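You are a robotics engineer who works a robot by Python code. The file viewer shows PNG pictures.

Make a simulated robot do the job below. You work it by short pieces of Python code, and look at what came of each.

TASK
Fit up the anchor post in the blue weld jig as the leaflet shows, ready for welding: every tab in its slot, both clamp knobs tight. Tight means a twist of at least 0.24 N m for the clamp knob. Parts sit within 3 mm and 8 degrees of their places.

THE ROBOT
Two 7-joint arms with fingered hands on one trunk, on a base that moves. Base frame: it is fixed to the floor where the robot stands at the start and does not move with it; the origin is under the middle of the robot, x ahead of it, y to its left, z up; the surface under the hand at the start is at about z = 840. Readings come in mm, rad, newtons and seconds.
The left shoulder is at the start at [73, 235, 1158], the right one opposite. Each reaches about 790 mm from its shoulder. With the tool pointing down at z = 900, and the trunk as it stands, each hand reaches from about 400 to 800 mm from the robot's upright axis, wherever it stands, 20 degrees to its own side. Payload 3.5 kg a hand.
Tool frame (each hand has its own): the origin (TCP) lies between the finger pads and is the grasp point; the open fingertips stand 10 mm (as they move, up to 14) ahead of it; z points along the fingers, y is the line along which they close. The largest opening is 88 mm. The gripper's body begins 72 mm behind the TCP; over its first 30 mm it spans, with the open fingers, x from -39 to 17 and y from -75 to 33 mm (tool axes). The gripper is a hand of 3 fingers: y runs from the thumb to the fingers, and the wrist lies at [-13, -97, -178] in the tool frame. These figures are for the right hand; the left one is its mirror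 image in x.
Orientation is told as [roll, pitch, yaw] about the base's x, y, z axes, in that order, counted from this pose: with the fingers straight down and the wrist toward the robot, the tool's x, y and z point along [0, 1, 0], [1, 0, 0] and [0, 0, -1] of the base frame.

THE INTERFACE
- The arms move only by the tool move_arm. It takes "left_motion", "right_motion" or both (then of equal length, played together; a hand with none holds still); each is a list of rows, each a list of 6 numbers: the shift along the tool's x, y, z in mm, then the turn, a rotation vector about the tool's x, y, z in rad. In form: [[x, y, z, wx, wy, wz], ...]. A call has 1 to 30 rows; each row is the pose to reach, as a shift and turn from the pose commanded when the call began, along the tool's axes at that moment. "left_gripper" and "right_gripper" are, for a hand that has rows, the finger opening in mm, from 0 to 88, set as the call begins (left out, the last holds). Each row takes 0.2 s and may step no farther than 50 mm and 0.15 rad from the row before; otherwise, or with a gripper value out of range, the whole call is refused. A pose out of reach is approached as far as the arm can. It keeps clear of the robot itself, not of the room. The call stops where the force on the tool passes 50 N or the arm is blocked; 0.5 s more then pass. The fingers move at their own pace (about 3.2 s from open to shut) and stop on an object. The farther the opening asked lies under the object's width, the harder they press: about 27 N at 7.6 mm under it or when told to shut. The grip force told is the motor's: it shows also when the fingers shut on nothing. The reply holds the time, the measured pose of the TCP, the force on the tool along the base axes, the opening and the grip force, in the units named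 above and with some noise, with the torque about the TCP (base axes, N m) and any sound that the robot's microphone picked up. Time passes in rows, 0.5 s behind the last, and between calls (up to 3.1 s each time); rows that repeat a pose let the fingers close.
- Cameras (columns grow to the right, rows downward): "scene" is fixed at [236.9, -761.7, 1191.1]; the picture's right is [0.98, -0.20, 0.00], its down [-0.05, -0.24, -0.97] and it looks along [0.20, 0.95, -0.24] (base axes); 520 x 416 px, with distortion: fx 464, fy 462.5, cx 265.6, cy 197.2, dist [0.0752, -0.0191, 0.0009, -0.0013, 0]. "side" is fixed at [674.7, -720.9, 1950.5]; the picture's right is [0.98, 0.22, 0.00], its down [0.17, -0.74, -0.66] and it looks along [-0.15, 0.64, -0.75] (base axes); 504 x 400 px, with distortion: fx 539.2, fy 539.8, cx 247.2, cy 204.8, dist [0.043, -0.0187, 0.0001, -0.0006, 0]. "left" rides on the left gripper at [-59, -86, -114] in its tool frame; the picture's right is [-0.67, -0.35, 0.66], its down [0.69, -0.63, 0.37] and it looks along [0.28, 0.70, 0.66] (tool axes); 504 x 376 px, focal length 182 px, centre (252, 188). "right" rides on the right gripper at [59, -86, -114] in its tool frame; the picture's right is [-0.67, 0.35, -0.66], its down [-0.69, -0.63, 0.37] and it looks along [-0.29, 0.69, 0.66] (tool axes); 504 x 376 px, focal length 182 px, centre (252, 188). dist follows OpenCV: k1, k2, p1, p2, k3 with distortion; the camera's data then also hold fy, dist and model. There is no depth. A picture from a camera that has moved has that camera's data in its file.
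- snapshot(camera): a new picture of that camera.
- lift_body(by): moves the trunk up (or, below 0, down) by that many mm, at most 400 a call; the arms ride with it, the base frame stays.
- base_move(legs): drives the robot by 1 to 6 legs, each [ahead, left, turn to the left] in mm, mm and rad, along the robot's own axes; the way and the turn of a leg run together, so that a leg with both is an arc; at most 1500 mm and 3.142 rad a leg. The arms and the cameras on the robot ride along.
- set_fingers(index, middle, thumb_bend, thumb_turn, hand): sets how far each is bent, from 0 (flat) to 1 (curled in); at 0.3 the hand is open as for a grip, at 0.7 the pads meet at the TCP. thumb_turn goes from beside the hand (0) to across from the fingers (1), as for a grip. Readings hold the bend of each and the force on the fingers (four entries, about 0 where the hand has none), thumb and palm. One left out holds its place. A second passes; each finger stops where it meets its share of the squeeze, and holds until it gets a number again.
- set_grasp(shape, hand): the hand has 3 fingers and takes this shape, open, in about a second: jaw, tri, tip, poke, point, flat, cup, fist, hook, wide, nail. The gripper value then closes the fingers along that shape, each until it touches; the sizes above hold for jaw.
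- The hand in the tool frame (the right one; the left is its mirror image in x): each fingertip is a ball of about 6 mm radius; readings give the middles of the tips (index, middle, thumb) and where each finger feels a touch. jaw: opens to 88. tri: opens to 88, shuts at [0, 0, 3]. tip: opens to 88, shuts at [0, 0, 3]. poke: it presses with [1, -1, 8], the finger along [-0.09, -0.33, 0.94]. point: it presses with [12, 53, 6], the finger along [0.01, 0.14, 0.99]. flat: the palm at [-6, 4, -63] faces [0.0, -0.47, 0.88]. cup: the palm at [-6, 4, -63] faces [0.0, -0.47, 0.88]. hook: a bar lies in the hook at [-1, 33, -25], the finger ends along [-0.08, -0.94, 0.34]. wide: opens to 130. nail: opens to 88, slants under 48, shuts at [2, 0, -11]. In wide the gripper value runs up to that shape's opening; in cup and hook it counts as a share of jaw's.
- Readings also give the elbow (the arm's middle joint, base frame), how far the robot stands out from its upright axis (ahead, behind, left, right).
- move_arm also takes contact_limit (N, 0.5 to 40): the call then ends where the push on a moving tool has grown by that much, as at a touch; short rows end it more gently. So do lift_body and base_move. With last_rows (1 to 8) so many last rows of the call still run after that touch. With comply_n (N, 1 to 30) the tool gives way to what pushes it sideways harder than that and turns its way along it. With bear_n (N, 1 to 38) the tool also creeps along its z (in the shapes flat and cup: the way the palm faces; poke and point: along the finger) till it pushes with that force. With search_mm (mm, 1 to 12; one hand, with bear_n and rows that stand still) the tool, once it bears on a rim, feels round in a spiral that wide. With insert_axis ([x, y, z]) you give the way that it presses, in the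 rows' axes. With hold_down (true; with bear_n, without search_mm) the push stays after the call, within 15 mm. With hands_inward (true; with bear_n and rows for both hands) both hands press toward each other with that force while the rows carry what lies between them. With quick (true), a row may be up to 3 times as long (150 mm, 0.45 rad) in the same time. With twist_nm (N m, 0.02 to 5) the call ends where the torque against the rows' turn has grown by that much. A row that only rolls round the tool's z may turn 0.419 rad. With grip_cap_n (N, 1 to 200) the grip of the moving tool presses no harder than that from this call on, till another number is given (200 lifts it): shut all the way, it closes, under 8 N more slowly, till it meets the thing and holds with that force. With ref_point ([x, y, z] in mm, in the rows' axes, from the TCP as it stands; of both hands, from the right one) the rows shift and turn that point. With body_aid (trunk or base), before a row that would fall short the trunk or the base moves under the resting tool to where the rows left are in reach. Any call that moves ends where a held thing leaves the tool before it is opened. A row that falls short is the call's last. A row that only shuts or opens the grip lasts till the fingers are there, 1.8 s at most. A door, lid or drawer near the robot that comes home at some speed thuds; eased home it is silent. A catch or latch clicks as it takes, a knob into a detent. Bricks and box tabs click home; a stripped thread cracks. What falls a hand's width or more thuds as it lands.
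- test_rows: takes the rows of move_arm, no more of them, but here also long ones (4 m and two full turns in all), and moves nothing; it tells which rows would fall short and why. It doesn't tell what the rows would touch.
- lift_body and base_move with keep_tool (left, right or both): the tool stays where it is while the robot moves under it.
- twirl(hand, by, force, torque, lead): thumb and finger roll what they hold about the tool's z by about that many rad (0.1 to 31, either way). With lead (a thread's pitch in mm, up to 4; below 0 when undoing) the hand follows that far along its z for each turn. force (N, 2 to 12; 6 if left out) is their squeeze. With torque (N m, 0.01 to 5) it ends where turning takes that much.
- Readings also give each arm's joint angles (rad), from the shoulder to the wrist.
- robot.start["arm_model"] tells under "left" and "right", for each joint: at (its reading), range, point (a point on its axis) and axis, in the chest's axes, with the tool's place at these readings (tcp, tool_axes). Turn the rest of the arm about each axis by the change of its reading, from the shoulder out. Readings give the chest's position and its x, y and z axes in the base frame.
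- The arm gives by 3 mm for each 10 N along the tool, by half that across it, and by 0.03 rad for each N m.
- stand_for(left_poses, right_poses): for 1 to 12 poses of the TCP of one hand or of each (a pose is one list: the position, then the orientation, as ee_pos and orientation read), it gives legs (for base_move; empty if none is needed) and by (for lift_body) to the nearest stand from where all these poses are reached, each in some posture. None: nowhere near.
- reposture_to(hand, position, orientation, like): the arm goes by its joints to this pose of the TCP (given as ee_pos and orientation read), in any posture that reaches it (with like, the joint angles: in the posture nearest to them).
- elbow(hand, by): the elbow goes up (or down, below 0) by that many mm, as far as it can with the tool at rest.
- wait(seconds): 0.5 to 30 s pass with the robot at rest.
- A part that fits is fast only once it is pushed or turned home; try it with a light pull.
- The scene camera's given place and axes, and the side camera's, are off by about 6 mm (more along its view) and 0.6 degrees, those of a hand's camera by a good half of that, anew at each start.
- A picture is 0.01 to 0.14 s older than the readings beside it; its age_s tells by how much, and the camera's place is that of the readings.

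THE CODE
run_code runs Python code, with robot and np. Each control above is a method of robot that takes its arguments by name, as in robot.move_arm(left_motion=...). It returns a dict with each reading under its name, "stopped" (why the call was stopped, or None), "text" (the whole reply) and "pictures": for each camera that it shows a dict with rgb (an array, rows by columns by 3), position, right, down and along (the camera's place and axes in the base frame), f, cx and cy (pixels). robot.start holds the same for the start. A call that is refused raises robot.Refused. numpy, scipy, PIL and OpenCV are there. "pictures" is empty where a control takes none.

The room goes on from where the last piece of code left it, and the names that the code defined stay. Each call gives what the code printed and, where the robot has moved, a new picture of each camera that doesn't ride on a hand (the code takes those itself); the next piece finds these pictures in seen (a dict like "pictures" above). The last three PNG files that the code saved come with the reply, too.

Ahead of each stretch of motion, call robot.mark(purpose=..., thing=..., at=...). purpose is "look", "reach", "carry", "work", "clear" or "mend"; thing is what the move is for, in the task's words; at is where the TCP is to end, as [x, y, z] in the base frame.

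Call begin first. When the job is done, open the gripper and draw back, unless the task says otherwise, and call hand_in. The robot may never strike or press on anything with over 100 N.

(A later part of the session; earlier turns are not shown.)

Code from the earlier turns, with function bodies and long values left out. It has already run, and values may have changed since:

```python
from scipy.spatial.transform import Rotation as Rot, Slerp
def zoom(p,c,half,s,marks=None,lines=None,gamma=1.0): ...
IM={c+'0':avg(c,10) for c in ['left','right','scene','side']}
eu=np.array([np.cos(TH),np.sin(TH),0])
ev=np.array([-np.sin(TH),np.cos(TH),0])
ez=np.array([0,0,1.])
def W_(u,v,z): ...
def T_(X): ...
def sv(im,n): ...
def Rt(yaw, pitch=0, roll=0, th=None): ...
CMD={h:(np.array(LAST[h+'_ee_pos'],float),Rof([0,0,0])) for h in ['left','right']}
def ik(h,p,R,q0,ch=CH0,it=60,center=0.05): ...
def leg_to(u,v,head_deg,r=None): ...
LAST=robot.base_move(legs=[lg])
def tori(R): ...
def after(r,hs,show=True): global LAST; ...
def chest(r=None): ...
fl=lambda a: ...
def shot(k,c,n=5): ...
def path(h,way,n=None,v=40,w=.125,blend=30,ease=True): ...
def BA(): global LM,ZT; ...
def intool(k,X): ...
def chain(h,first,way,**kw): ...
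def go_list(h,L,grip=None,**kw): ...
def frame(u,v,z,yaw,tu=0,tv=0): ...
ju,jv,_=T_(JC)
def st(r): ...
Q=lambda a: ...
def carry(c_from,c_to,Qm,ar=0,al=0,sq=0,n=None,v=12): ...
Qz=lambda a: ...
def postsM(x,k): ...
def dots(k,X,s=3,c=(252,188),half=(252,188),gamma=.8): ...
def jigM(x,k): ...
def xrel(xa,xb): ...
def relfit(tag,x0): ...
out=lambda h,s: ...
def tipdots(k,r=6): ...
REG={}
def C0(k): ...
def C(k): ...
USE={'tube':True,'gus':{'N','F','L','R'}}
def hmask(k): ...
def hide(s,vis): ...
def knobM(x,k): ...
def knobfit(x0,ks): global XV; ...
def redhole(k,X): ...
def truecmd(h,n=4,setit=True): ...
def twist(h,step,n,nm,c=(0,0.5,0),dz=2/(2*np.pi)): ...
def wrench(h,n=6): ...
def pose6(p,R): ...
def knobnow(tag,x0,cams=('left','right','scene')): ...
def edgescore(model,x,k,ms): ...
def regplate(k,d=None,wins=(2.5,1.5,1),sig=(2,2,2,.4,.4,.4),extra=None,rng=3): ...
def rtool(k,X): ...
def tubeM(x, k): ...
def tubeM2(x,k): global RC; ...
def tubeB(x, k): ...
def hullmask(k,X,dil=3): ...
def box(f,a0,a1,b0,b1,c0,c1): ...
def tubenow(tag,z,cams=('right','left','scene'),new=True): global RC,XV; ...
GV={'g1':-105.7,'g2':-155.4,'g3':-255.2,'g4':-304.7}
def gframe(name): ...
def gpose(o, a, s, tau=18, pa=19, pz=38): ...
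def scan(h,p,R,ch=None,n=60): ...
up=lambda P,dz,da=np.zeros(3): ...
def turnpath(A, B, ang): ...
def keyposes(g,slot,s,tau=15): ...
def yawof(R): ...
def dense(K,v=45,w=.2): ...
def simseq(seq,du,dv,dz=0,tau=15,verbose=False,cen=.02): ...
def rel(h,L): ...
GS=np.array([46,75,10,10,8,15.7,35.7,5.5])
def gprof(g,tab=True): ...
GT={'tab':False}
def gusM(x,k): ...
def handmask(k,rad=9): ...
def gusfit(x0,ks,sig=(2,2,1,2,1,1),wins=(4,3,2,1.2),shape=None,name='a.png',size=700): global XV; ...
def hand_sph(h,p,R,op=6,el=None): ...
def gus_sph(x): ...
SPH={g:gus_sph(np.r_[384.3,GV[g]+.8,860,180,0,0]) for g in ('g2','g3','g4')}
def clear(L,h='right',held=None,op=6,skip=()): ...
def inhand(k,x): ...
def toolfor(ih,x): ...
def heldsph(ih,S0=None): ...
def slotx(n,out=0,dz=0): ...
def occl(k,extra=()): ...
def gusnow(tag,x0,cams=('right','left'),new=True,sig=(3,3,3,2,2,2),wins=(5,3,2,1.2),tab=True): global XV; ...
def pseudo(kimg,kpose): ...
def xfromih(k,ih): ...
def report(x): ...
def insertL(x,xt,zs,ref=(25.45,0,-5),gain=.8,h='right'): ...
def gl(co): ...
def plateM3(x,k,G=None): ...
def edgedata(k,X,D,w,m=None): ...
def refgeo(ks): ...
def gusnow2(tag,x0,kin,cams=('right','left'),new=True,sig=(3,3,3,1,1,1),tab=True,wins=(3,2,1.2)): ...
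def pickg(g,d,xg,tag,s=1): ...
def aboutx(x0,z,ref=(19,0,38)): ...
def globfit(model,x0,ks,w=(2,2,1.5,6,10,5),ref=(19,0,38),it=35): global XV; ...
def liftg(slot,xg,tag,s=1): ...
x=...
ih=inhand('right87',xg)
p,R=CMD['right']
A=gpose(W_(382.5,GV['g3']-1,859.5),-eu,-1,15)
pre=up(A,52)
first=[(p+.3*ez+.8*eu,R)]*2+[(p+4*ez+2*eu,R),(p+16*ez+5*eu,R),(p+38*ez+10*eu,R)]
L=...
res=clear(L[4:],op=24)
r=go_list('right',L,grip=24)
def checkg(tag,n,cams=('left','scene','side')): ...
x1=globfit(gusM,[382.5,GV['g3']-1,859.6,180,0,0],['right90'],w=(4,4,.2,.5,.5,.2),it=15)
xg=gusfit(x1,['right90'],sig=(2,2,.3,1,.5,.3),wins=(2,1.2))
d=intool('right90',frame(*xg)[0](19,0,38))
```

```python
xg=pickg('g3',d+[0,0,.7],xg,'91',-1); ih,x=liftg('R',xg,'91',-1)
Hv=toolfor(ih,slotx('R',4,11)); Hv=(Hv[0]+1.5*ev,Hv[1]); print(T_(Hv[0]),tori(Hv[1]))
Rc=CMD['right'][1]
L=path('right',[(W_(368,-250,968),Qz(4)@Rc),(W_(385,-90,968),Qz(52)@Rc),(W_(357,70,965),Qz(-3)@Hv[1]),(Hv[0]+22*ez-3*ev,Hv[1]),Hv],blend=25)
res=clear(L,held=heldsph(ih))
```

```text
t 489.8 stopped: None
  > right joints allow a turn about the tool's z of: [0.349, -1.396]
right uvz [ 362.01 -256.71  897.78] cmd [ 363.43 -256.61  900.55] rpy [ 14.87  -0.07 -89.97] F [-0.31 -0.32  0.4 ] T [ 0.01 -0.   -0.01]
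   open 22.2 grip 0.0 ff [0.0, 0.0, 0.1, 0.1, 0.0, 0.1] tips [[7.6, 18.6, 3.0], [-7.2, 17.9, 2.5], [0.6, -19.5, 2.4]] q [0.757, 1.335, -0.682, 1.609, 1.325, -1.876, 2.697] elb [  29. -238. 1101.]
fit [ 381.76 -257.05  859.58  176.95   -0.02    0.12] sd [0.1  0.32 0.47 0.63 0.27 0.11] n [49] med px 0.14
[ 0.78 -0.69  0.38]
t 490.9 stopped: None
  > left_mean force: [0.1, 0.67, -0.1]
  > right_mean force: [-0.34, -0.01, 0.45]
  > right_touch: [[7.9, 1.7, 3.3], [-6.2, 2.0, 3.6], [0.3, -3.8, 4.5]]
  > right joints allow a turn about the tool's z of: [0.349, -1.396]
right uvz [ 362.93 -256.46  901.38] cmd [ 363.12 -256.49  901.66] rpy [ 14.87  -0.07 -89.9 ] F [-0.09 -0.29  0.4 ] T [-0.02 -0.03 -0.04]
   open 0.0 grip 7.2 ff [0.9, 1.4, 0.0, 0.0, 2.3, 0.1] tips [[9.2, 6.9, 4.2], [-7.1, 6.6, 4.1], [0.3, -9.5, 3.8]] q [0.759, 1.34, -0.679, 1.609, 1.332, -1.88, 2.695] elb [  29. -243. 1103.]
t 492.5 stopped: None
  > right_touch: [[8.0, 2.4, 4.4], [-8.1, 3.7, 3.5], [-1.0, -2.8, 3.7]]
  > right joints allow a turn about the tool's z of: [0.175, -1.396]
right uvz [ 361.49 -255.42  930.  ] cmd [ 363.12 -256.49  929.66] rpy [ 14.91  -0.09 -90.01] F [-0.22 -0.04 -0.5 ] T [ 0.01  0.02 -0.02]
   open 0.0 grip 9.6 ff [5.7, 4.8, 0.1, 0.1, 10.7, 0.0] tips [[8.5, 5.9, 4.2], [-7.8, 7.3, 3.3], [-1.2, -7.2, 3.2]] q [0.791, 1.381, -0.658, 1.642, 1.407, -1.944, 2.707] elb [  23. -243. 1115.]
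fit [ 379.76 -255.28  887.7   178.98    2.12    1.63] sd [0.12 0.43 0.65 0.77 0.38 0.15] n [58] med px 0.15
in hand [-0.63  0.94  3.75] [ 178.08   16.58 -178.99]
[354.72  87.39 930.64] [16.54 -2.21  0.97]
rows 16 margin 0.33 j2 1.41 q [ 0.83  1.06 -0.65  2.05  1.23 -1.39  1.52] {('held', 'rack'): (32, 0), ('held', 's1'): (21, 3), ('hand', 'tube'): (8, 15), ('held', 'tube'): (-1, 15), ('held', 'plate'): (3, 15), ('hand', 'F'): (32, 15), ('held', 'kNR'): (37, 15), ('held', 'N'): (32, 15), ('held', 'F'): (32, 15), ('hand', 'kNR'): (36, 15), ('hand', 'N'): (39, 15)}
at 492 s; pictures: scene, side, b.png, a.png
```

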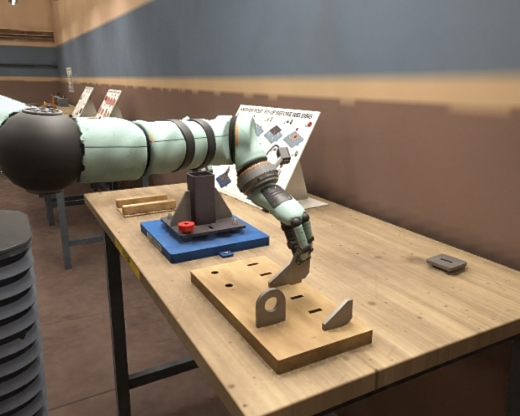

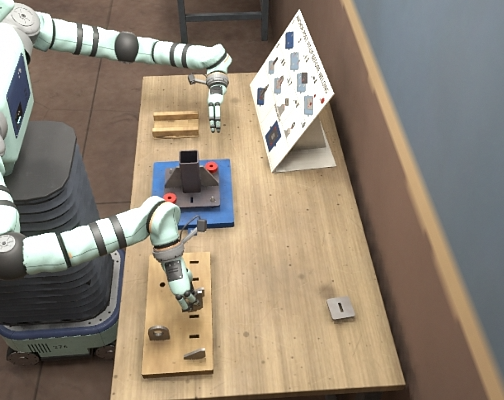

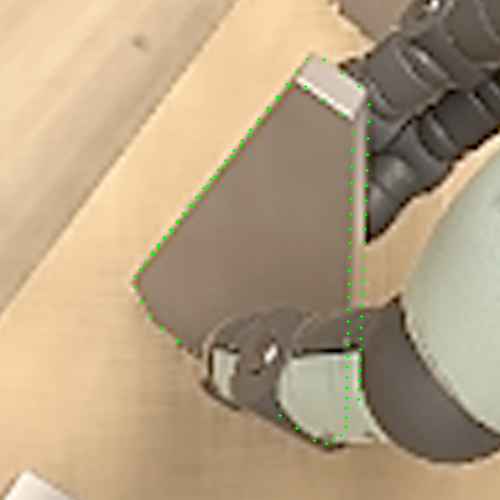

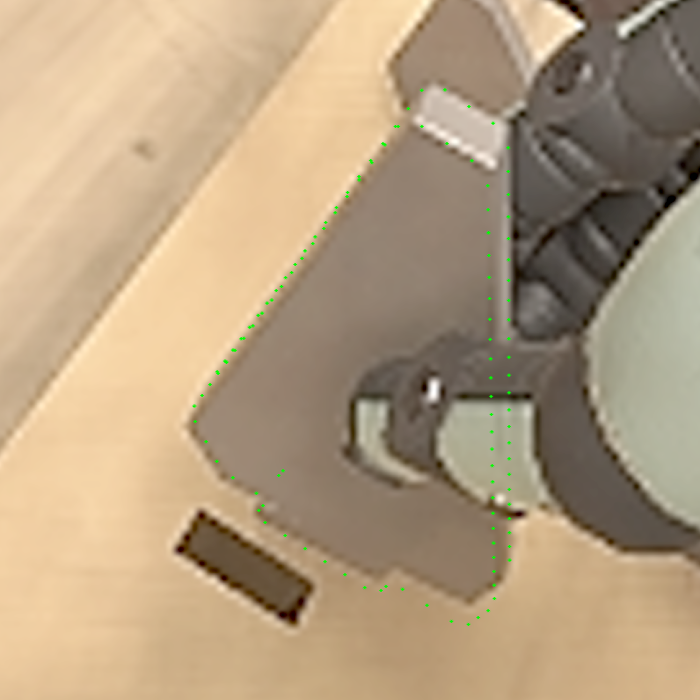

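```python
shot('scene91','scene')
_hm=handmask
def handmask(k,rad=7): return _hm(k,rad)
x1=globfit(gusM,x,['right91'],w=(2,2,2,8,5,4),it=60); print(x1)
x=gusfit(x1,['right91'],sig=(1,1,1,3,4,2),wins=(2,1.2)); ih=inhand('right91',x); print('in hand',ih[0]+ih[1]@[19,0,38],np.degrees(Rot.from_matrix(ih[1]).as_euler('xyz')))
gusfit(x,['scene91'],sig=(3,.5,2,4,1,2),wins=(2,1.2),name='b.png')
```

```text
[ 380.07 -254.14  887.28  183.9     3.37    1.17]
fit [ 380.15 -254.02  887.45  184.25    3.18    0.96] sd [0.15 0.42 0.67 0.62 0.34 0.15] n [66] med px 0.26
in hand [-0.79  2.12  4.32] [175.52  15.59 175.55]
fit [ 379.61 -253.9   890.44  188.01    3.2     2.13] sd [0.46 0.49 0.42 0.74 0.8  0.77] n [60] med px 0.18
at 492 s; pictures: a.png, b.png
```

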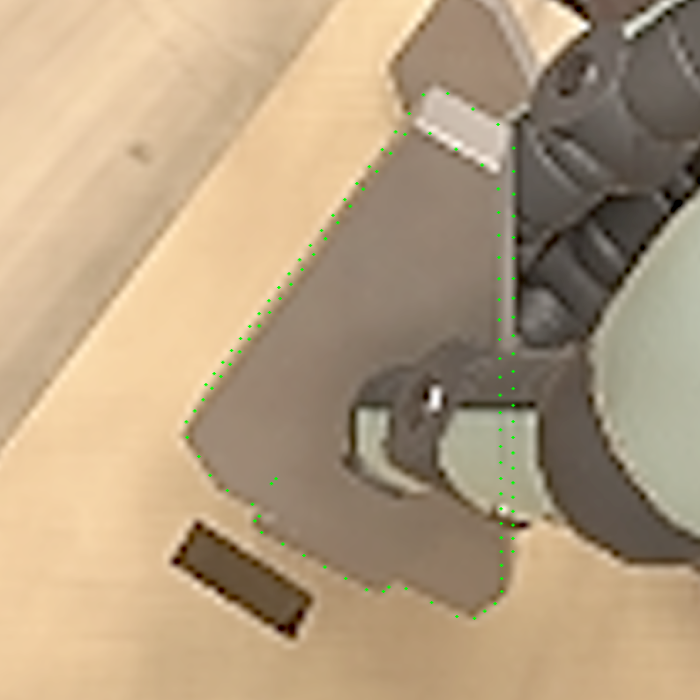

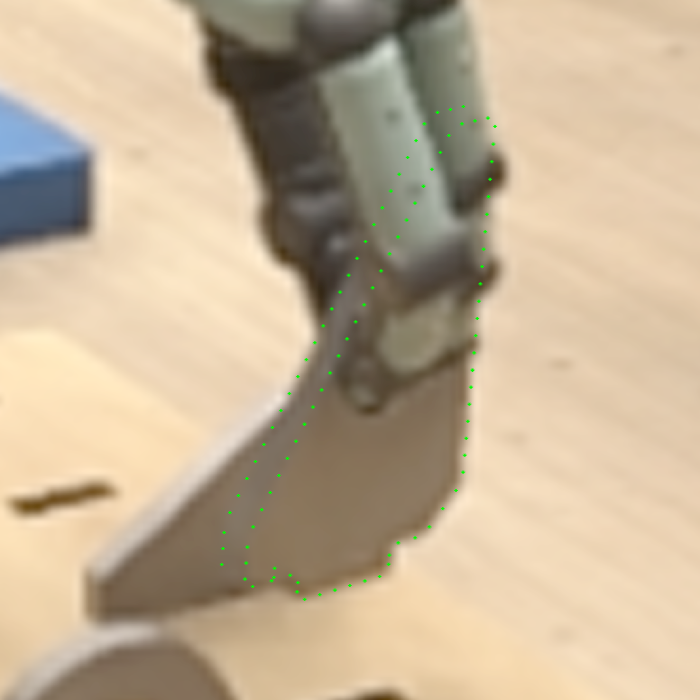

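```python
ih=(ih[0]+[.8,-1.2,-1.7],ih[1])
Hv=toolfor(ih,slotx('R',5,11)); Hv=(Hv[0]+1.0*ev,Hv[1]); print(T_(Hv[0]),tori(Hv[1]))
L=path('right',[(W_(368,-250,968),Qz(4)@Rc),(W_(385,-90,968),Qz(50)@Rc),(W_(357,70,965),Qz(-3)@Hv[1]),(Hv[0]+22*ez-3*ev,Hv[1]),Hv],blend=25)
res=clear(L,held=heldsph(ih)); assert min(v[0] for v in res.values())>0
r=go_list('right',L); print(T_(r['right_ee_pos']))
xg=gusnow2('92',slotx('R',5,11),('right91',ih),cams=('right','scene','side'))
```

```text
[354.68  85.73 929.36] [15.88 -3.27 -4.29]
rows 16 margin 0.32 j2 1.41 q [ 0.84  1.05 -0.68  2.09  1.16 -1.47  1.67] {('held', 'rack'): (33, 0), ('held', 's1'): (22, 3), ('hand', 'tube'): (11, 15), ('held', 'tube'): (1, 15), ('held', 'plate'): (3, 15), ('hand', 'F'): (35, 15), ('held', 'kNR'): (37, 15), ('held', 'N'): (33, 15), ('held', 'F'): (33, 15), ('hand', 'kNR'): (35, 15), ('hand', 'N'): (39, 15)}
t 496.1 stopped: None
  > right_touch: [[6.7, 1.6, 3.0], [-8.2, 3.3, 2.9], [-1.3, -3.4, 3.0]]
  > right joints allow a turn about the tool's z of: [0.873, -2.793]
right uvz [355.26  85.46 929.34] cmd [354.68  85.73 929.36] rpy [15.69 -3.29 -4.61] F [-0.54  0.27 -0.7 ] T [-0.01  0.   -0.01]
   open 0.0 grip 10.2 ff [5.5, 4.9, 0.0, 0.0, 10.4, 0.0] tips [[6.9, 6.1, 3.9], [-7.4, 7.2, 3.5], [-1.2, -7.2, 3.2]] q [0.84, 1.061, -0.677, 2.098, 1.164, -1.471, 1.686] elb [  79. -195. 1050.]
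[354.34  86.38 930.3 ]
fit [357.52 135.38 876.9   -0.39  -0.03   0.01] sd [0.04 0.12 0.12 0.05 0.1  0.1 ] n [61] med px 0.1
fit [355.96 134.49 877.68  -0.06  -0.03   0.1 ] sd [0.23 0.45 0.19 0.09 0.07 0.06] n [83] med px 0.1
fit [356.21 134.69 877.93  -0.12  -0.02   0.04] sd [0.14 0.34 0.37 0.08 0.08 0.09] n [81] med px 0.1
from the hold: R rel (out,side,up,rx,ry,rz) [ 5.43 -0.83 11.91  0.02 -0.15  0.06] tab end [ 4.77 -0.8   6.7 ]
fit [354.67 103.63 889.53 -88.3   -0.03  -0.26] sd [0.16 0.1  0.17 0.25 0.12 0.1 ] n [57, 64, 80, 73] med px 0.21
R rel (out,side,up,rx,ry,rz) [ 5.74 -1.12 11.63  0.26 -0.03  1.7 ] tab end [ 5.06 -0.34  6.37]
at 496 s; pictures: scene, side, a.png
```

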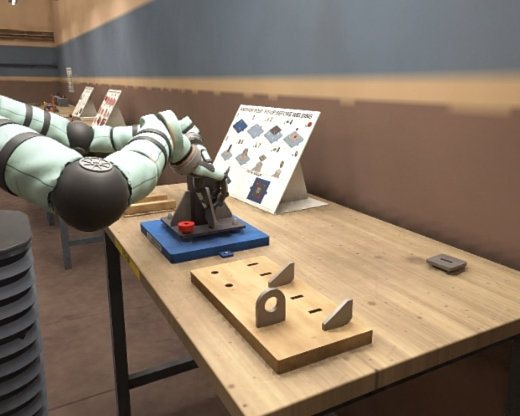

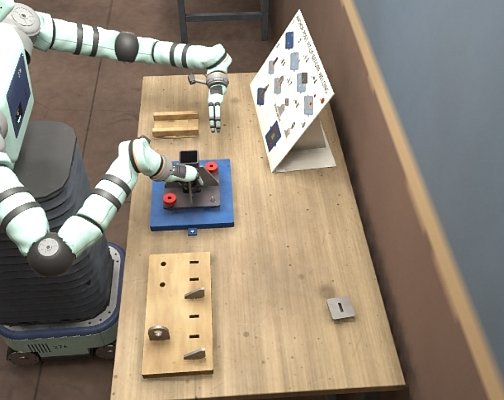

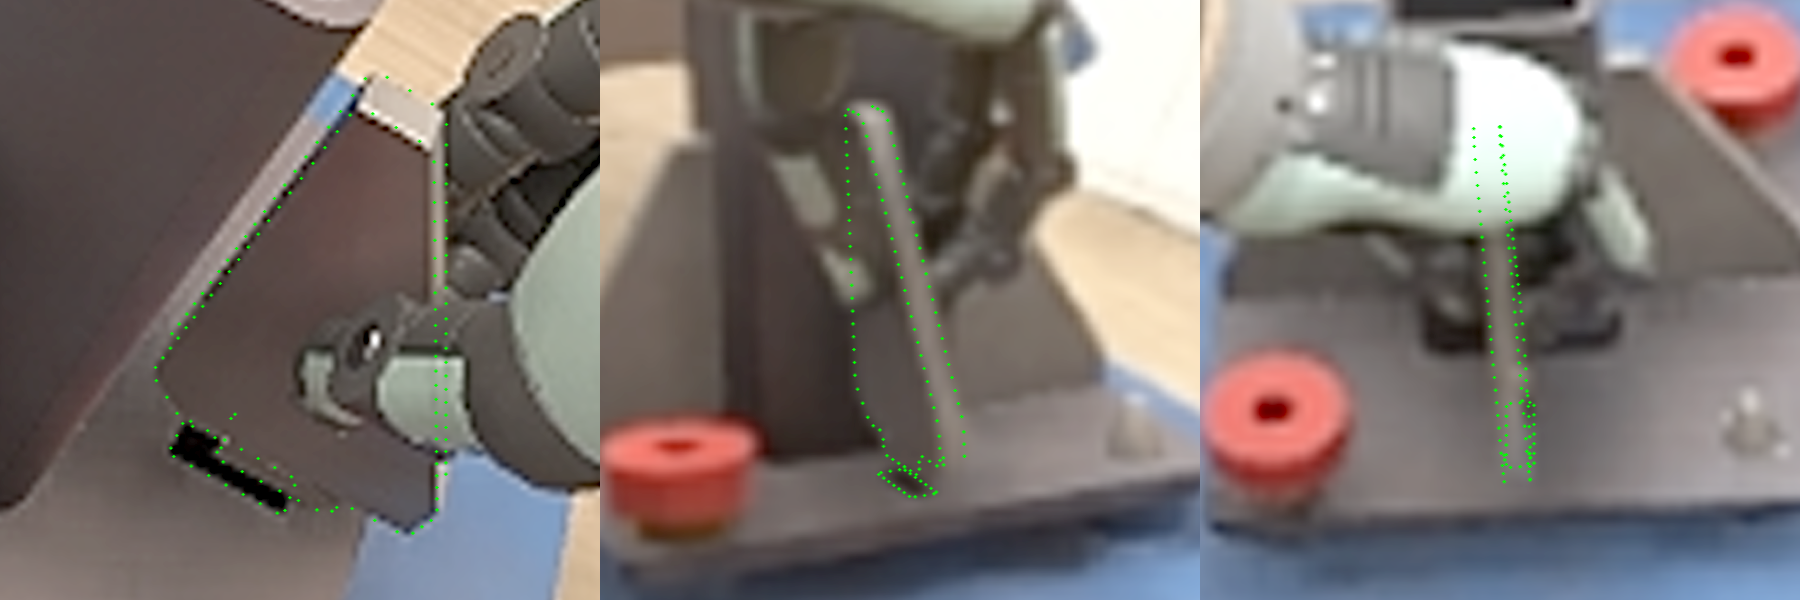

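```python
ih=inhand('right92',xg)
L=insertL(xg,slotx('R',1.4),(9,7.5),gain=.7); L[0]=((L[0][0]*.65+CMD['right'][0]*.35),L[0][1])
r=go_list('right',L)
xg=gusnow2('93',slotx('R',1.3,7.5),('right91',ih),cams=('right','scene','side'),wins=(1.5,1.2,1))
```

```text
t 496.7 stopped: None
  > right_touch: [[8.1, 2.2, 3.4], [-8.2, 3.3, 3.7], [-0.5, -2.8, 3.7]]
  > right joints allow a turn about the tool's z of: [0.873, -2.967]
right uvz [354.12  90.21 925.73] cmd [355.31  90.06 925.21] rpy [15.72 -3.16 -5.57] F [-0.03 -0.1  -0.7 ] T [ 0.    0.01 -0.05]
   open 0.0 grip 10.1 ff [5.4, 5.0, 0.1, 0.0, 10.5, 0.0] tips [[8.1, 5.9, 4.0], [-7.4, 7.2, 3.5], [-1.2, -7.2, 3.2]] q [0.843, 1.04, -0.689, 2.094, 1.145, -1.494, 1.719] elb [  81. -193. 1046.]
fit [355.62 135.42 877.19  -0.31  -0.     0.08] sd [0.03 0.12 0.1  0.04 0.09 0.09] n [63] med px 0.09
fit [355.97 134.47 877.64  -0.06  -0.05   0.1 ] sd [0.23 0.45 0.19 0.09 0.07 0.06] n [83] med px 0.1
fit [356.22 134.67 877.91  -0.11  -0.04   0.03] sd [0.14 0.34 0.37 0.08 0.08 0.09] n [83] med px 0.1
from the hold: R rel (out,side,up,rx,ry,rz) [ 1.   -0.19  7.76  0.2  -0.02  0.66] tab end [0.33 0.12 2.49]
fit [356.64 108.87 885.47 -88.83   0.27  -1.91] sd [0.17 0.12 0.18 0.28 0.14 0.12] n [46, 24, 75, 66] med px 0.17
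R rel (out,side,up,rx,ry,rz) [0.51 0.85 7.57 1.91 0.25 1.17] tab end [-0.2   1.55  2.2 ]
at 497 s; pictures: scene, side, a.png
```

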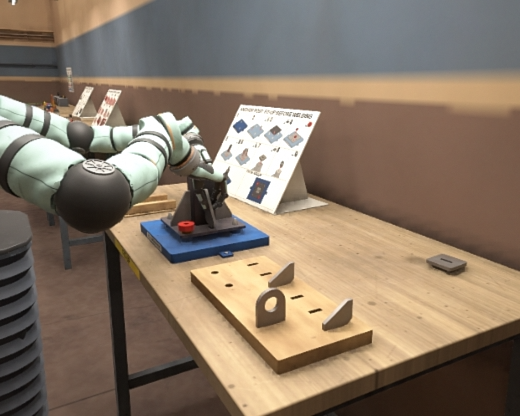

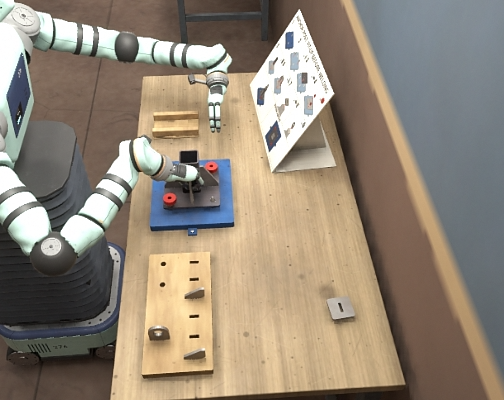

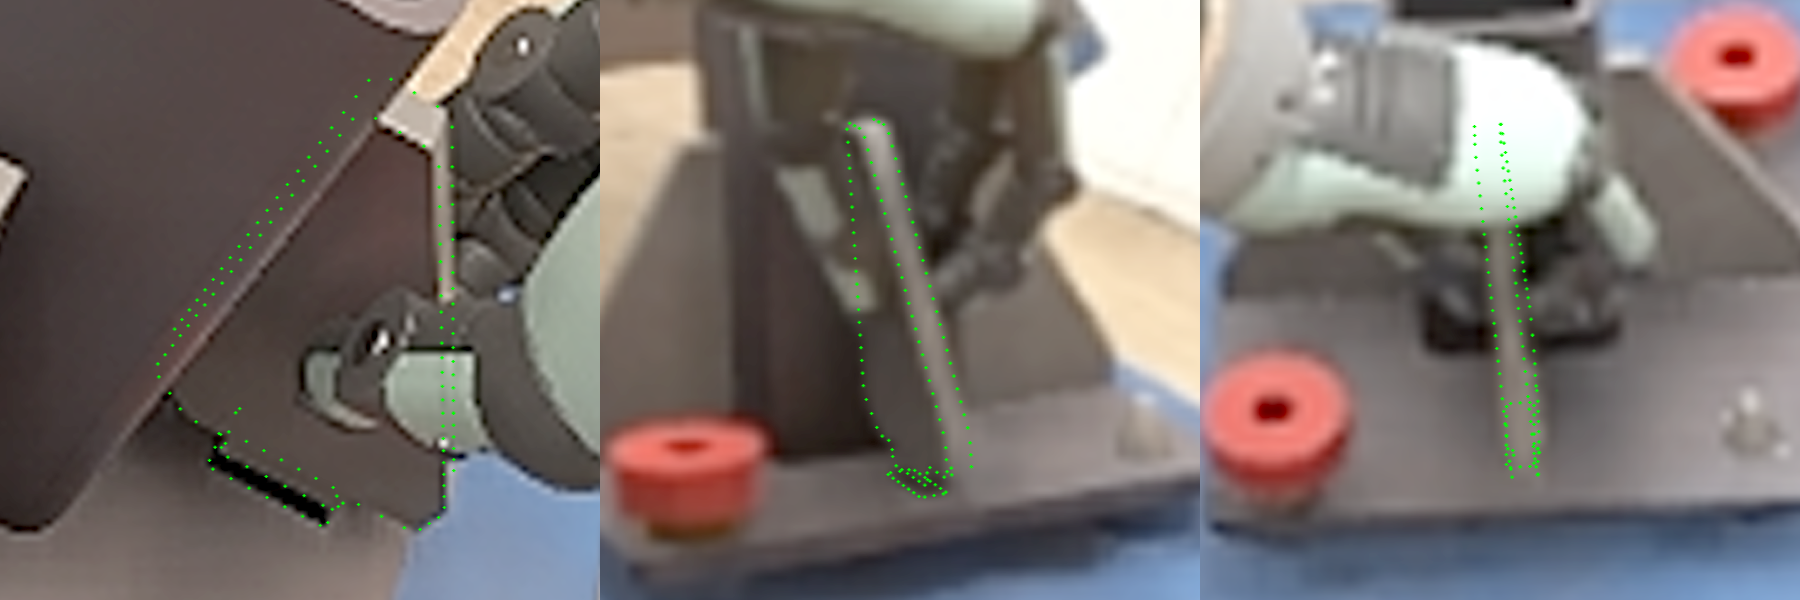

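```python
x0=xfromih('right93',ih)
for ks,sg in ((['right93'],(2,2,.1,.3,.3,.3)),(['side93'],(2,.1,.1,.3,.3,.3)),(['scene93'],(2,.1,.1,.3,.3,.3))):
    report(gusfit(x0+[.5,0,0,0,0,0],ks,sig=sg,wins=(1.5,1.2,1),name=None))
sv(np.hstack([zoom(IM[k],(236,222),(32,42),8,gamma=.6)[0] for k in ('right91','right92','right93')]),'a.png')
```

```text
fit [356.73 109.2  885.64 -89.21  -0.2   -0.68] sd [0.17 0.16 0.1  0.28 0.23 0.24] n [22] med px 0.18
R rel (out,side,up,rx,ry,rz) [ 0.17  0.94  7.74  0.68 -0.21  0.79] tab end [-0.49  1.35  2.56]
fit [356.48 108.37 885.66 -89.07   0.01  -0.59] sd [0.22 0.1  0.1  0.27 0.3  0.24] n [68] med px 0.25
R rel (out,side,up,rx,ry,rz) [1.   0.69 7.76 0.59 0.01 0.93] tab end [0.32 1.15 2.48]
fit [356.   108.37 885.65 -89.19  -0.3   -0.97] sd [0.21 0.1  0.1  0.25 0.28 0.21] n [75] med px 0.16
R rel (out,side,up,rx,ry,rz) [ 1.    0.21  7.75  0.97 -0.31  0.81] tab end [0.35 0.65 2.61]
at 497 s; pictures: a.png
```

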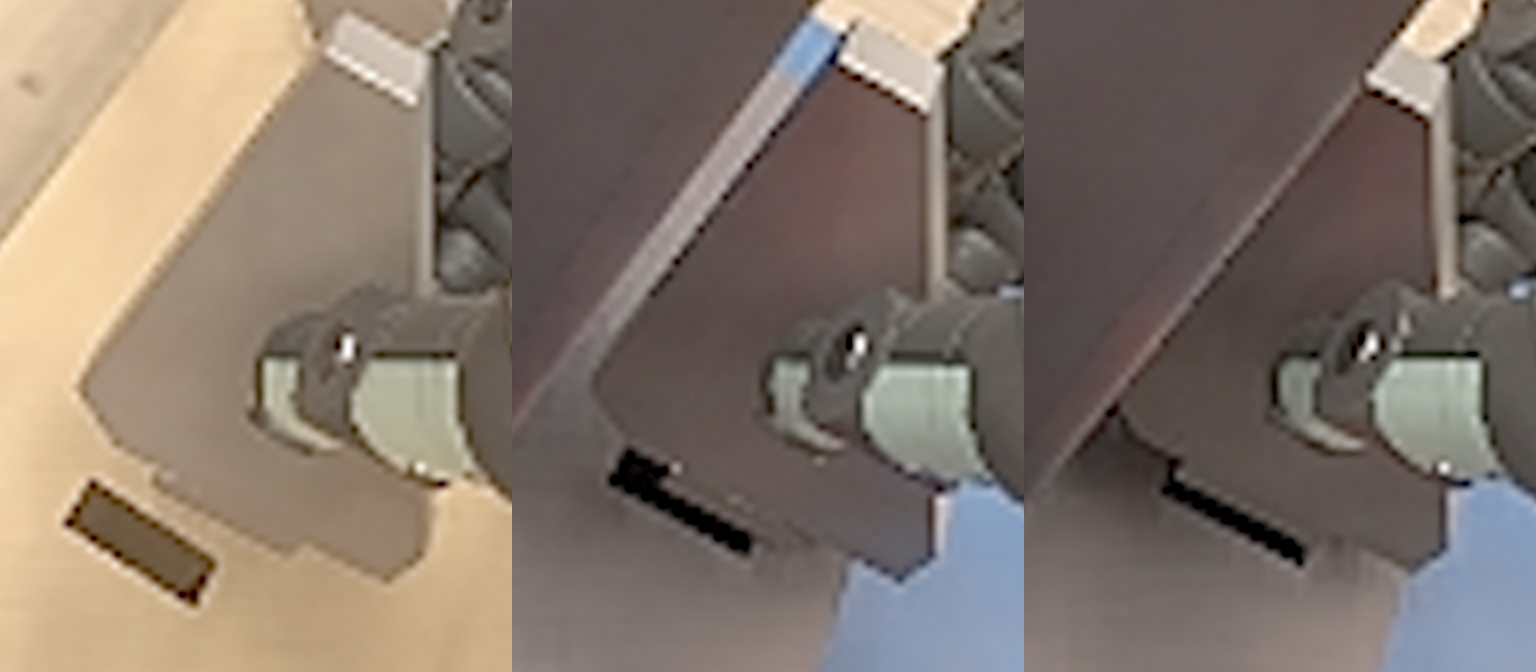

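```python
p,R=CMD['right']; d=-1.0*eu; R2=Qz(-.6)@R
r=go_list('right',[(p+d-z*ez,R2) for z in (.7,2,3.3,4.6,5.9,7.2,8.5,9.8,11)],contact_limit=4); print(T_(r['right_ee_pos']))
xg=gusnow2('94',slotx('R',.6,1),('right91',ih),cams=('right','scene','side'),tab=False,wins=(2,1.2,1)); truecmd('right')
```

```text
t 498.9 stopped: stopped in row 8 (right hand): the force on the tool changed by as much as was asked; the commanded pose now lies on the row's line, as far along as the tool got
  > right_touch: [[6.2, 2.1, 3.2], [-8.1, 2.8, 4.0], [0.9, -3.0, 2.5]]
  > right joints allow a turn about the tool's z of: [0.873, -5.236]
  > stopped in row 8 (right hand): the force on the tool changed by as much as was asked; the commanded pose now lies on the row's line, as far along as the tool got
right uvz [352.87  89.77 919.53] cmd [352.8   89.7  919.77] rpy [15.82 -3.12 -5.97] F [ 0.29  0.96 -0.4 ] T [ 0.03  0.02 -0.01]
   open 0.0 grip 10.4 ff [6.7, 4.6, 0.0, 0.0, 11.2, 0.0] tips [[6.6, 6.0, 3.4], [-8.7, 7.1, 3.3], [0.2, -7.2, 3.0]] q [0.827, 1.033, -0.695, 2.096, 1.121, -1.491, 1.73] elb [  76. -194. 1038.]
[352.82  89.98 919.7 ]
fit [355.94 135.16 877.87  -0.21   0.1    0.05] sd [0.03 0.13 0.1  0.04 0.09 0.08] n [63] med px 0.08
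fit [355.98 134.45 877.62  -0.06  -0.05   0.09] sd [0.23 0.45 0.19 0.09 0.07 0.06] n [82] med px 0.1
fit [356.2  134.68 877.94  -0.13  -0.03   0.04] sd [0.14 0.34 0.37 0.08 0.08 0.09] n [82] med px 0.1
from the hold: R rel (out,side,up,rx,ry,rz) [ 1.12 -1.68  0.96  0.14 -0.02  0.16] tab end [ 0.45 -1.6  -4.31]
fit [353.71 107.46 878.84 -88.95  -0.99  -0.46] sd [0.21 0.13 0.22 0.33 0.17 0.16] n [34, 17, 72, 59] med px 0.19
R rel (out,side,up,rx,ry,rz) [ 1.91 -2.08  0.94  0.46 -0.99  1.05] tab end [ 1.32 -1.58 -3.9 ]
right true cmd [353.84  90.33 919.16] [15.88 -3.08 -6.07] rms 0.10 | mine [352.8   89.7  919.77] [15.71 -3.15 -6.  ]
at 499 s; pictures: scene, side, a.png
```

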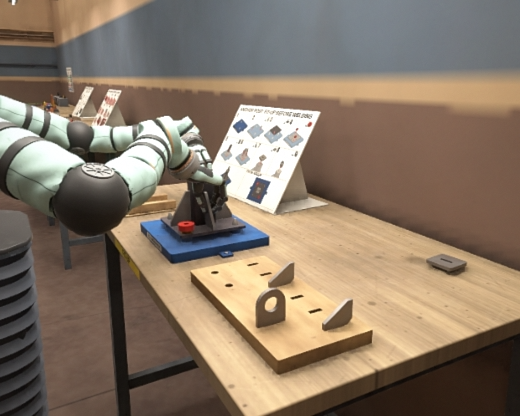

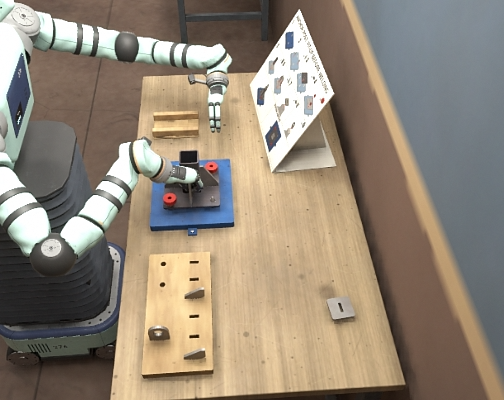

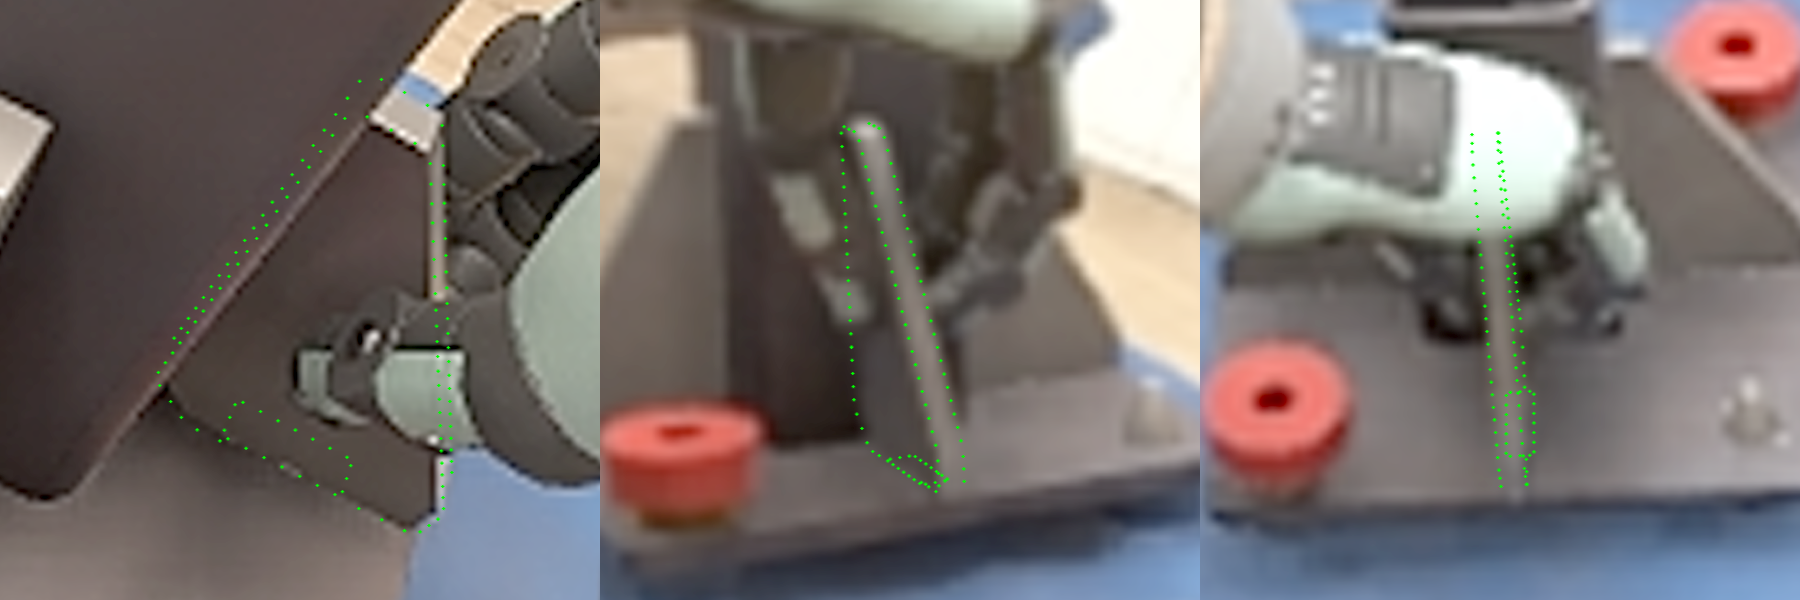

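```python
p,R=CMD['right']; d=.7*eu
robot.mark(purpose='work',thing='gusset',at=fl(p+d-2.6*ez))
r=go_list('right',[(p+d-z*ez,R) for z in (1.3,2.6)]); print(T_(r['right_ee_pos']))
xg=gusnow2('95',slotx('R',.6,0),('right91',ih),cams=('right','scene','side'),tab=False,wins=(2,1.2,1))
```

```text
t 499.5 stopped: None
  > right_touch: [[6.5, 2.5, 3.3], [-8.1, 2.9, 3.2], [-0.3, -3.6, 2.8]]
  > right joints allow a turn about the tool's z of: [0.873, -5.236]
right uvz [353.75  89.97 918.19] cmd [354.54  90.33 916.56] rpy [15.77 -3.21 -6.03] F [-0.37 -0.52  3.7 ] T [ 0.01 -0.01  0.  ]
   open 0.0 grip 10.4 ff [7.0, 4.8, 0.0, 0.1, 11.7, 0.1] tips [[6.6, 6.0, 3.4], [-8.7, 7.1, 3.3], [0.2, -7.2, 3.0]] q [0.827, 1.031, -0.696, 2.093, 1.117, -1.489, 1.728] elb [  78. -193. 1040.]
[353.07  90.11 919.3 ]
fit [356.65 135.2  876.96  -0.25   0.06   0.06] sd [0.03 0.13 0.1  0.04 0.09 0.08] n [62] med px 0.09
fit [355.99 134.46 877.61  -0.06  -0.05   0.09] sd [0.23 0.45 0.19 0.09 0.07 0.06] n [83] med px 0.1
fit [356.22 134.66 877.94  -0.13  -0.03   0.04] sd [0.14 0.34 0.37 0.08 0.08 0.09] n [82] med px 0.1
from the hold: R rel (out,side,up,rx,ry,rz) [ 1.   -1.43  0.5   0.24 -0.03  0.14] tab end [ 0.33 -1.34 -4.76]
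fit [353.49 107.77 879.2  -88.87  -0.82  -0.23] sd [0.22 0.13 0.2  0.33 0.17 0.16] n [35, 14, 71, 59] med px 0.18
R rel (out,side,up,rx,ry,rz) [ 1.61 -2.29  1.3   0.23 -0.82  1.13] tab end [ 1.   -1.77 -3.61]
at 499 s; pictures: scene, side, a.png
```

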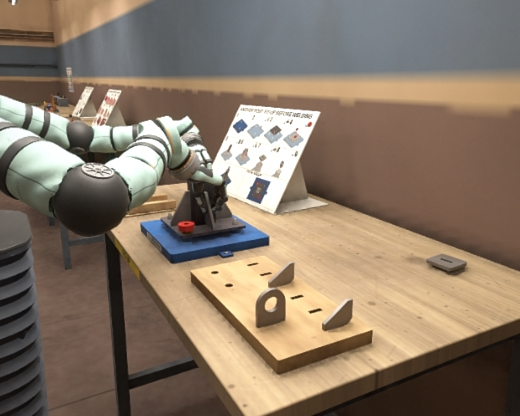

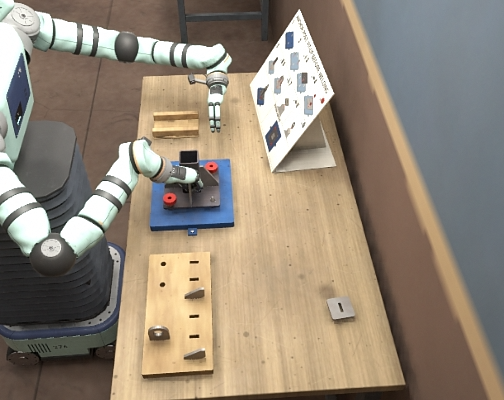

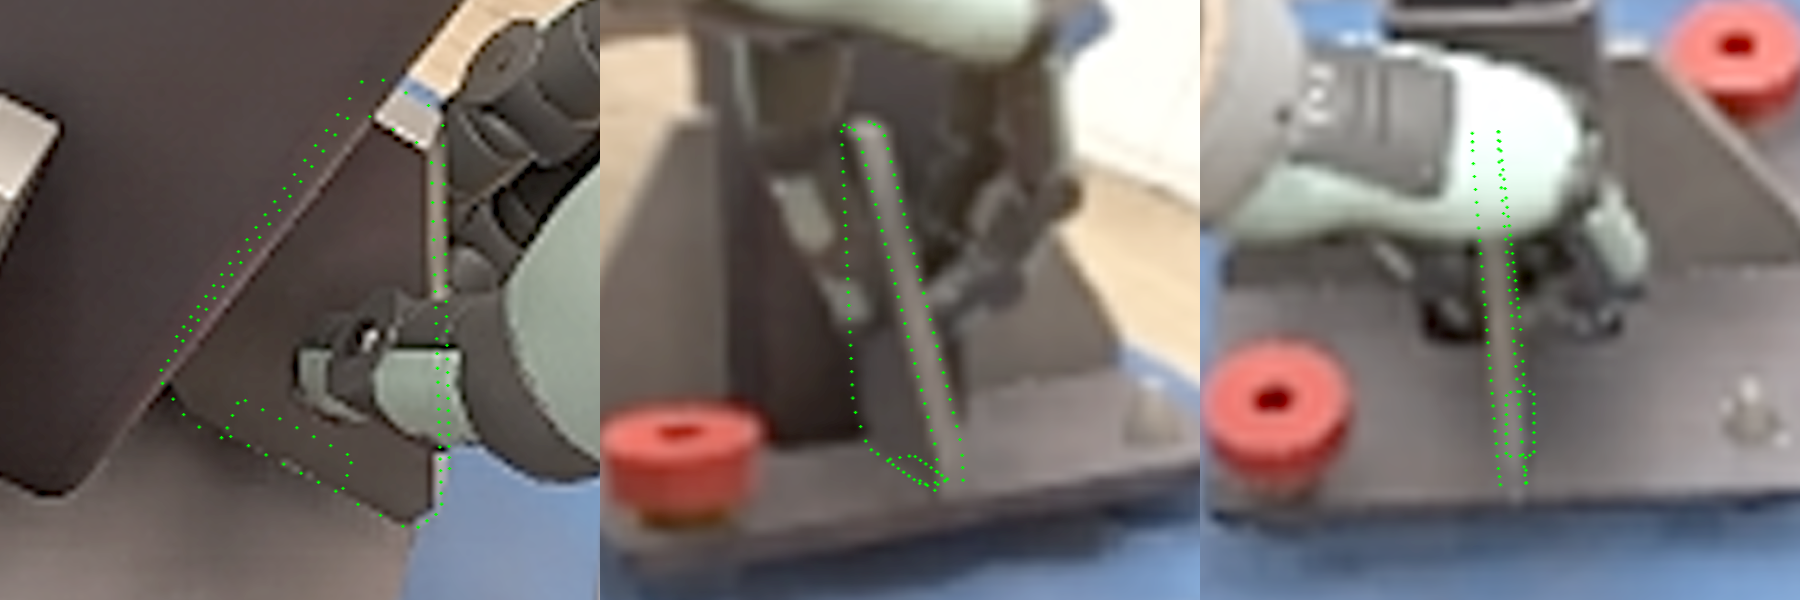

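```python
SPH['R']=gus_sph(slotx('R',.6)); USE['gus']=set()
def simK(K,du,dv,dz=0,cen=0.0,verbose=True):
    ch0=chest(); q=np.array(LAST['right_joint angles']); cur=(CMD['right'][0]+90*ez-40*ev,CMD['right'][1])
    for t in np.linspace(0,1,6):
        ch=(ch0[0]+t*(du*eu+dv*ev+dz*ez),ch0[1]); q=ik('right',*cur,q,ch,it=12,center=0)[0]
    m=9;j2=0;em=0
    for p,R in dense([cur]+K):
        q,e,mg,el=ik('right',p,R,q,ch,it=10,center=cen); m=min(m,mg);j2=max(j2,q[1]);em=max(em,e)
        if verbose and any(np.allclose(p,k[0]) for k in K): print('  ',T_(p).round(),q,'%.3f'%e,T_(el).round())
    print(du,dv,dz,'margin %.2f j2 %.2f err %.3f'%(m,j2,em))
for rl in (0,15):
  Kc=[(W_(600,-150,980),Rt(6)),(W_(696,-251,855),Rt(6)),(W_(600,-100,1000),Rt(6)),(W_(ju,jv,1020),Rt(0)),(W_(420,-100,1020),Rt(45)),(W_(284,-306,970),Rt(90,0,rl)),(W_(284,-306,880),Rt(90,0,rl)),(W_(284,-306,970),Rt(90,0,rl)),(W_(420,-100,1020),Rt(45,0,rl)),(W_(ju,jv,1030),Rt(0,0,rl))]
  simK(Kc,138,-200)
```

```text
[ 600. -150.  980.] [ 1.15  0.89 -0.68  1.55  1.38 -1.61  1.11] 0.000 [ 285. -341. 1082.]
   [ 696. -251.  855.] [ 1.21  0.63 -0.63  0.59  1.29 -1.03  0.24] 0.000 [ 315. -272. 1062.]
   [ 600. -100. 1000.] [ 1.24  0.79 -0.71  1.53  1.39 -1.71  1.23] 0.000 [ 306. -310. 1089.]
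   [ 356.  134. 1020.] [ 1.76  0.4  -1.21  2.02  1.92 -2.34  2.76] 0.000 [ 348. -151. 1185.]
   [ 420. -100. 1020.] [ 0.85  0.91 -0.26  2.18  1.86 -1.94  0.9 ] 0.000 [ 234. -373. 1030.]
   [ 284. -306.  970.] [ 0.04  1.12  0.46  2.05  2.73 -2.25 -0.24] 0.000 [  43. -451. 1021.]
   [ 284. -306.  880.] [ 0.01  0.87  0.38  2.    2.49 -2.32 -0.36] 0.000 [  28. -412.  956.]
   [ 284. -306.  970.] [ 0.04  1.12  0.46  2.05  2.73 -2.25 -0.24] 0.000 [  43. -451. 1021.]
   [ 420. -100. 1020.] [ 0.88  0.98 -0.32  2.18  1.85 -1.84  0.87] 0.000 [ 231. -385. 1048.]
   [ 356.  134. 1030.] [ 1.82  0.43 -1.23  2.02  1.94 -2.28  2.73] 0.000 [ 346. -152. 1204.]
138 -200 0 margin 0.14 j2 1.12 err 0.000
   [ 600. -150.  980.] [ 1.15  0.89 -0.68  1.55  1.38 -1.61  1.11] 0.000 [ 285. -341. 1082.]
   [ 696. -251.  855.] [ 1.21  0.63 -0.63  0.59  1.29 -1.03  0.24] 0.000 [ 315. -272. 1062.]
   [ 600. -100. 1000.] [ 1.24  0.79 -0.71  1.53  1.39 -1.71  1.23] 0.000 [ 306. -310. 1089.]
   [ 356.  134. 1020.] [ 1.76  0.4  -1.21  2.02  1.92 -2.34  2.76] 0.000 [ 348. -151. 1185.]
   [ 420. -100. 1020.] [ 0.85  0.91 -0.26  2.18  1.86 -1.94  0.9 ] 0.000 [ 234. -373. 1030.]
   [ 284. -306.  970.] [ 0.16  1.28  0.21  1.9   2.86 -2.27 -0.14] 0.029 [  72. -462. 1060.]
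   [ 284. -306.  880.] [ 0.12  1.05  0.15  1.85  2.65 -2.32 -0.24] 0.000 [  62. -436.  994.]
   [ 284. -306.  970.] [ 0.16  1.29  0.2   1.9   2.86 -2.25 -0.17] 0.022 [  71. -463. 1064.]
   [ 420. -100. 1020.] [ 0.85  1.02 -0.3   2.04  2.03 -1.69  0.78] 0.000 [ 222. -395. 1051.]
   [ 356.  134. 1030.] [ 1.63  0.51 -1.12  2.17  1.69 -2.15  2.72] 0.000 [ 349. -194. 1159.]
138 -200 0 margin 0.00 j2 1.29 err 0.029
at 499 s; pictures: none, as the robot has not moved
```

```python
p,R=CMD['right']
first=[(p+2.4*ez,R)]*2+[(p+6*ez-1*ev,R),(p+18*ez-4*ev,R),(p+40*ez-10*ev,R)]
L=chain('right',first,[(W_(362,40,1000),Rt(0,0,8))],n=3)
res=clear(L[3:],op=26); assert min(v[0] for v in res.values())>5
robot.mark(purpose='clear',thing='gusset',at=fl(L[-1][0]))
r=go_list('right',L,grip=26)
lg=leg_to(-30,68,0); print(lg)
robot.mark(purpose='reach',thing='cap of the post',at=fl(W_(696.6,-251.3,855)))
r=after(robot.base_move(legs=[lg],keep_tool='left'),['left','right']); print(T_(np.r_[r['robot x, y, heading'][:2],0]))
truecmd('left'); truecmd('right')
checkg('96','R',('scene','side'))
shot('right96','right'); sv(dots('right96',np.array(list(LM.values())),2),'a.png')
```

```text
rows 5 margin 0.41 j2 1.19 q [ 1.01  1.19 -0.64  2.02  1.52 -1.6   1.49] {('hand', 'tube'): (11, 0), ('hand', 'kNR'): (32, 0), ('hand', 'N'): (36, 0), ('hand', 'F'): (34, 0), ('hand', 'R'): (9, 0)}
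t 501.6 stopped: None
  > right joints allow a turn about the tool's z of: [1.047, -2.094]
right uvz [360.78  38.47 999.62] cmd [ 362.   40. 1000.] rpy [8.16 0.25 0.15] F [-0.05  0.54 -0.8 ] T [-0.   -0.01 -0.01]
   open 26.0 grip 0.0 ff [0.0, 0.0, 0.0, 0.0, 0.1, 0.0] tips [[7.1, 19.5, 4.1], [-8.2, 19.0, 2.8], [0.5, -19.9, 2.1]] q [1.007, 1.211, -0.628, 2.035, 1.529, -1.597, 1.497] elb [  79. -211. 1109.]
[137.93203822099858, -200.00476663906824, -0.007294027160963945]
t 506.9 stopped: None
left uvz [421.6  318.33 935.7 ] cmd [427.5  310.94 936.01] rpy [  0.12 -29.66 -89.45] F [ 0.57 -0.18  0.4 ] T [-0.02  0.02  0.02]
   open 50.4 grip 0.1 ff [0.0, 0.0, 0.1, 0.0, 0.0, 0.0] tips [[-7.8, 31.8, 4.3], [8.5, 31.1, 4.1], [-0.8, -31.6, 3.1]] q [0.564, 1.093, -0.332, 1.599, 2.721, -1.546, -0.88] elb [ 150.  560. 1026.]
right uvz [ 495.45 -154.94  999.  ] cmd [ 362.   40. 1000.] rpy [8.19 0.25 0.3 ] F [0.57 0.14 0.1 ] T [-0.01  0.    0.01]
   open 26.0 grip 0.1 ff [0.0, 0.0, 0.1, 0.1, 0.0, 0.0] tips [[7.1, 19.5, 4.1], [-8.2, 19.0, 2.8], [0.5, -19.9, 2.1]] q [1.007, 1.21, -0.628, 2.033, 1.529, -1.597, 1.497] elb [ 219. -409. 1109.]
[-33.48  68.69   0.  ]
left true cmd [421.06 318.38 936.02] [  0.29 -29.73 -89.47] rms 0.14 | mine [427.5  310.94 936.01] [  0.2  -29.77 -89.9 ]
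right true cmd [ 495.22 -156.23  998.33] [8.18 0.11 0.33] rms 0.08 | mine [ 362.   40. 1000.] [ 8.  0. -0.]
fit [355.99 134.43 877.59  -0.06  -0.05   0.08] sd [0.23 0.45 0.19 0.09 0.07 0.06] n [81] med px 0.1
fit [356.5  134.68 877.84  -0.11  -0.05   0.01] sd [0.15 0.37 0.38 0.08 0.09 0.09] n [63] med px 0.11
fit [355.94 108.04 878.6  -91.14   0.75  -0.23] sd [0.36 0.79 0.39 0.35 0.83 0.32] n [76, 35] med px 0.13
R rel (out,side,up,rx,ry,rz) [ 1.33  0.15  0.7   0.23  0.75 -1.14] tab end [ 0.58 -0.33 -4.91]
at 507 s; pictures: scene, side, b.png, a.png
```

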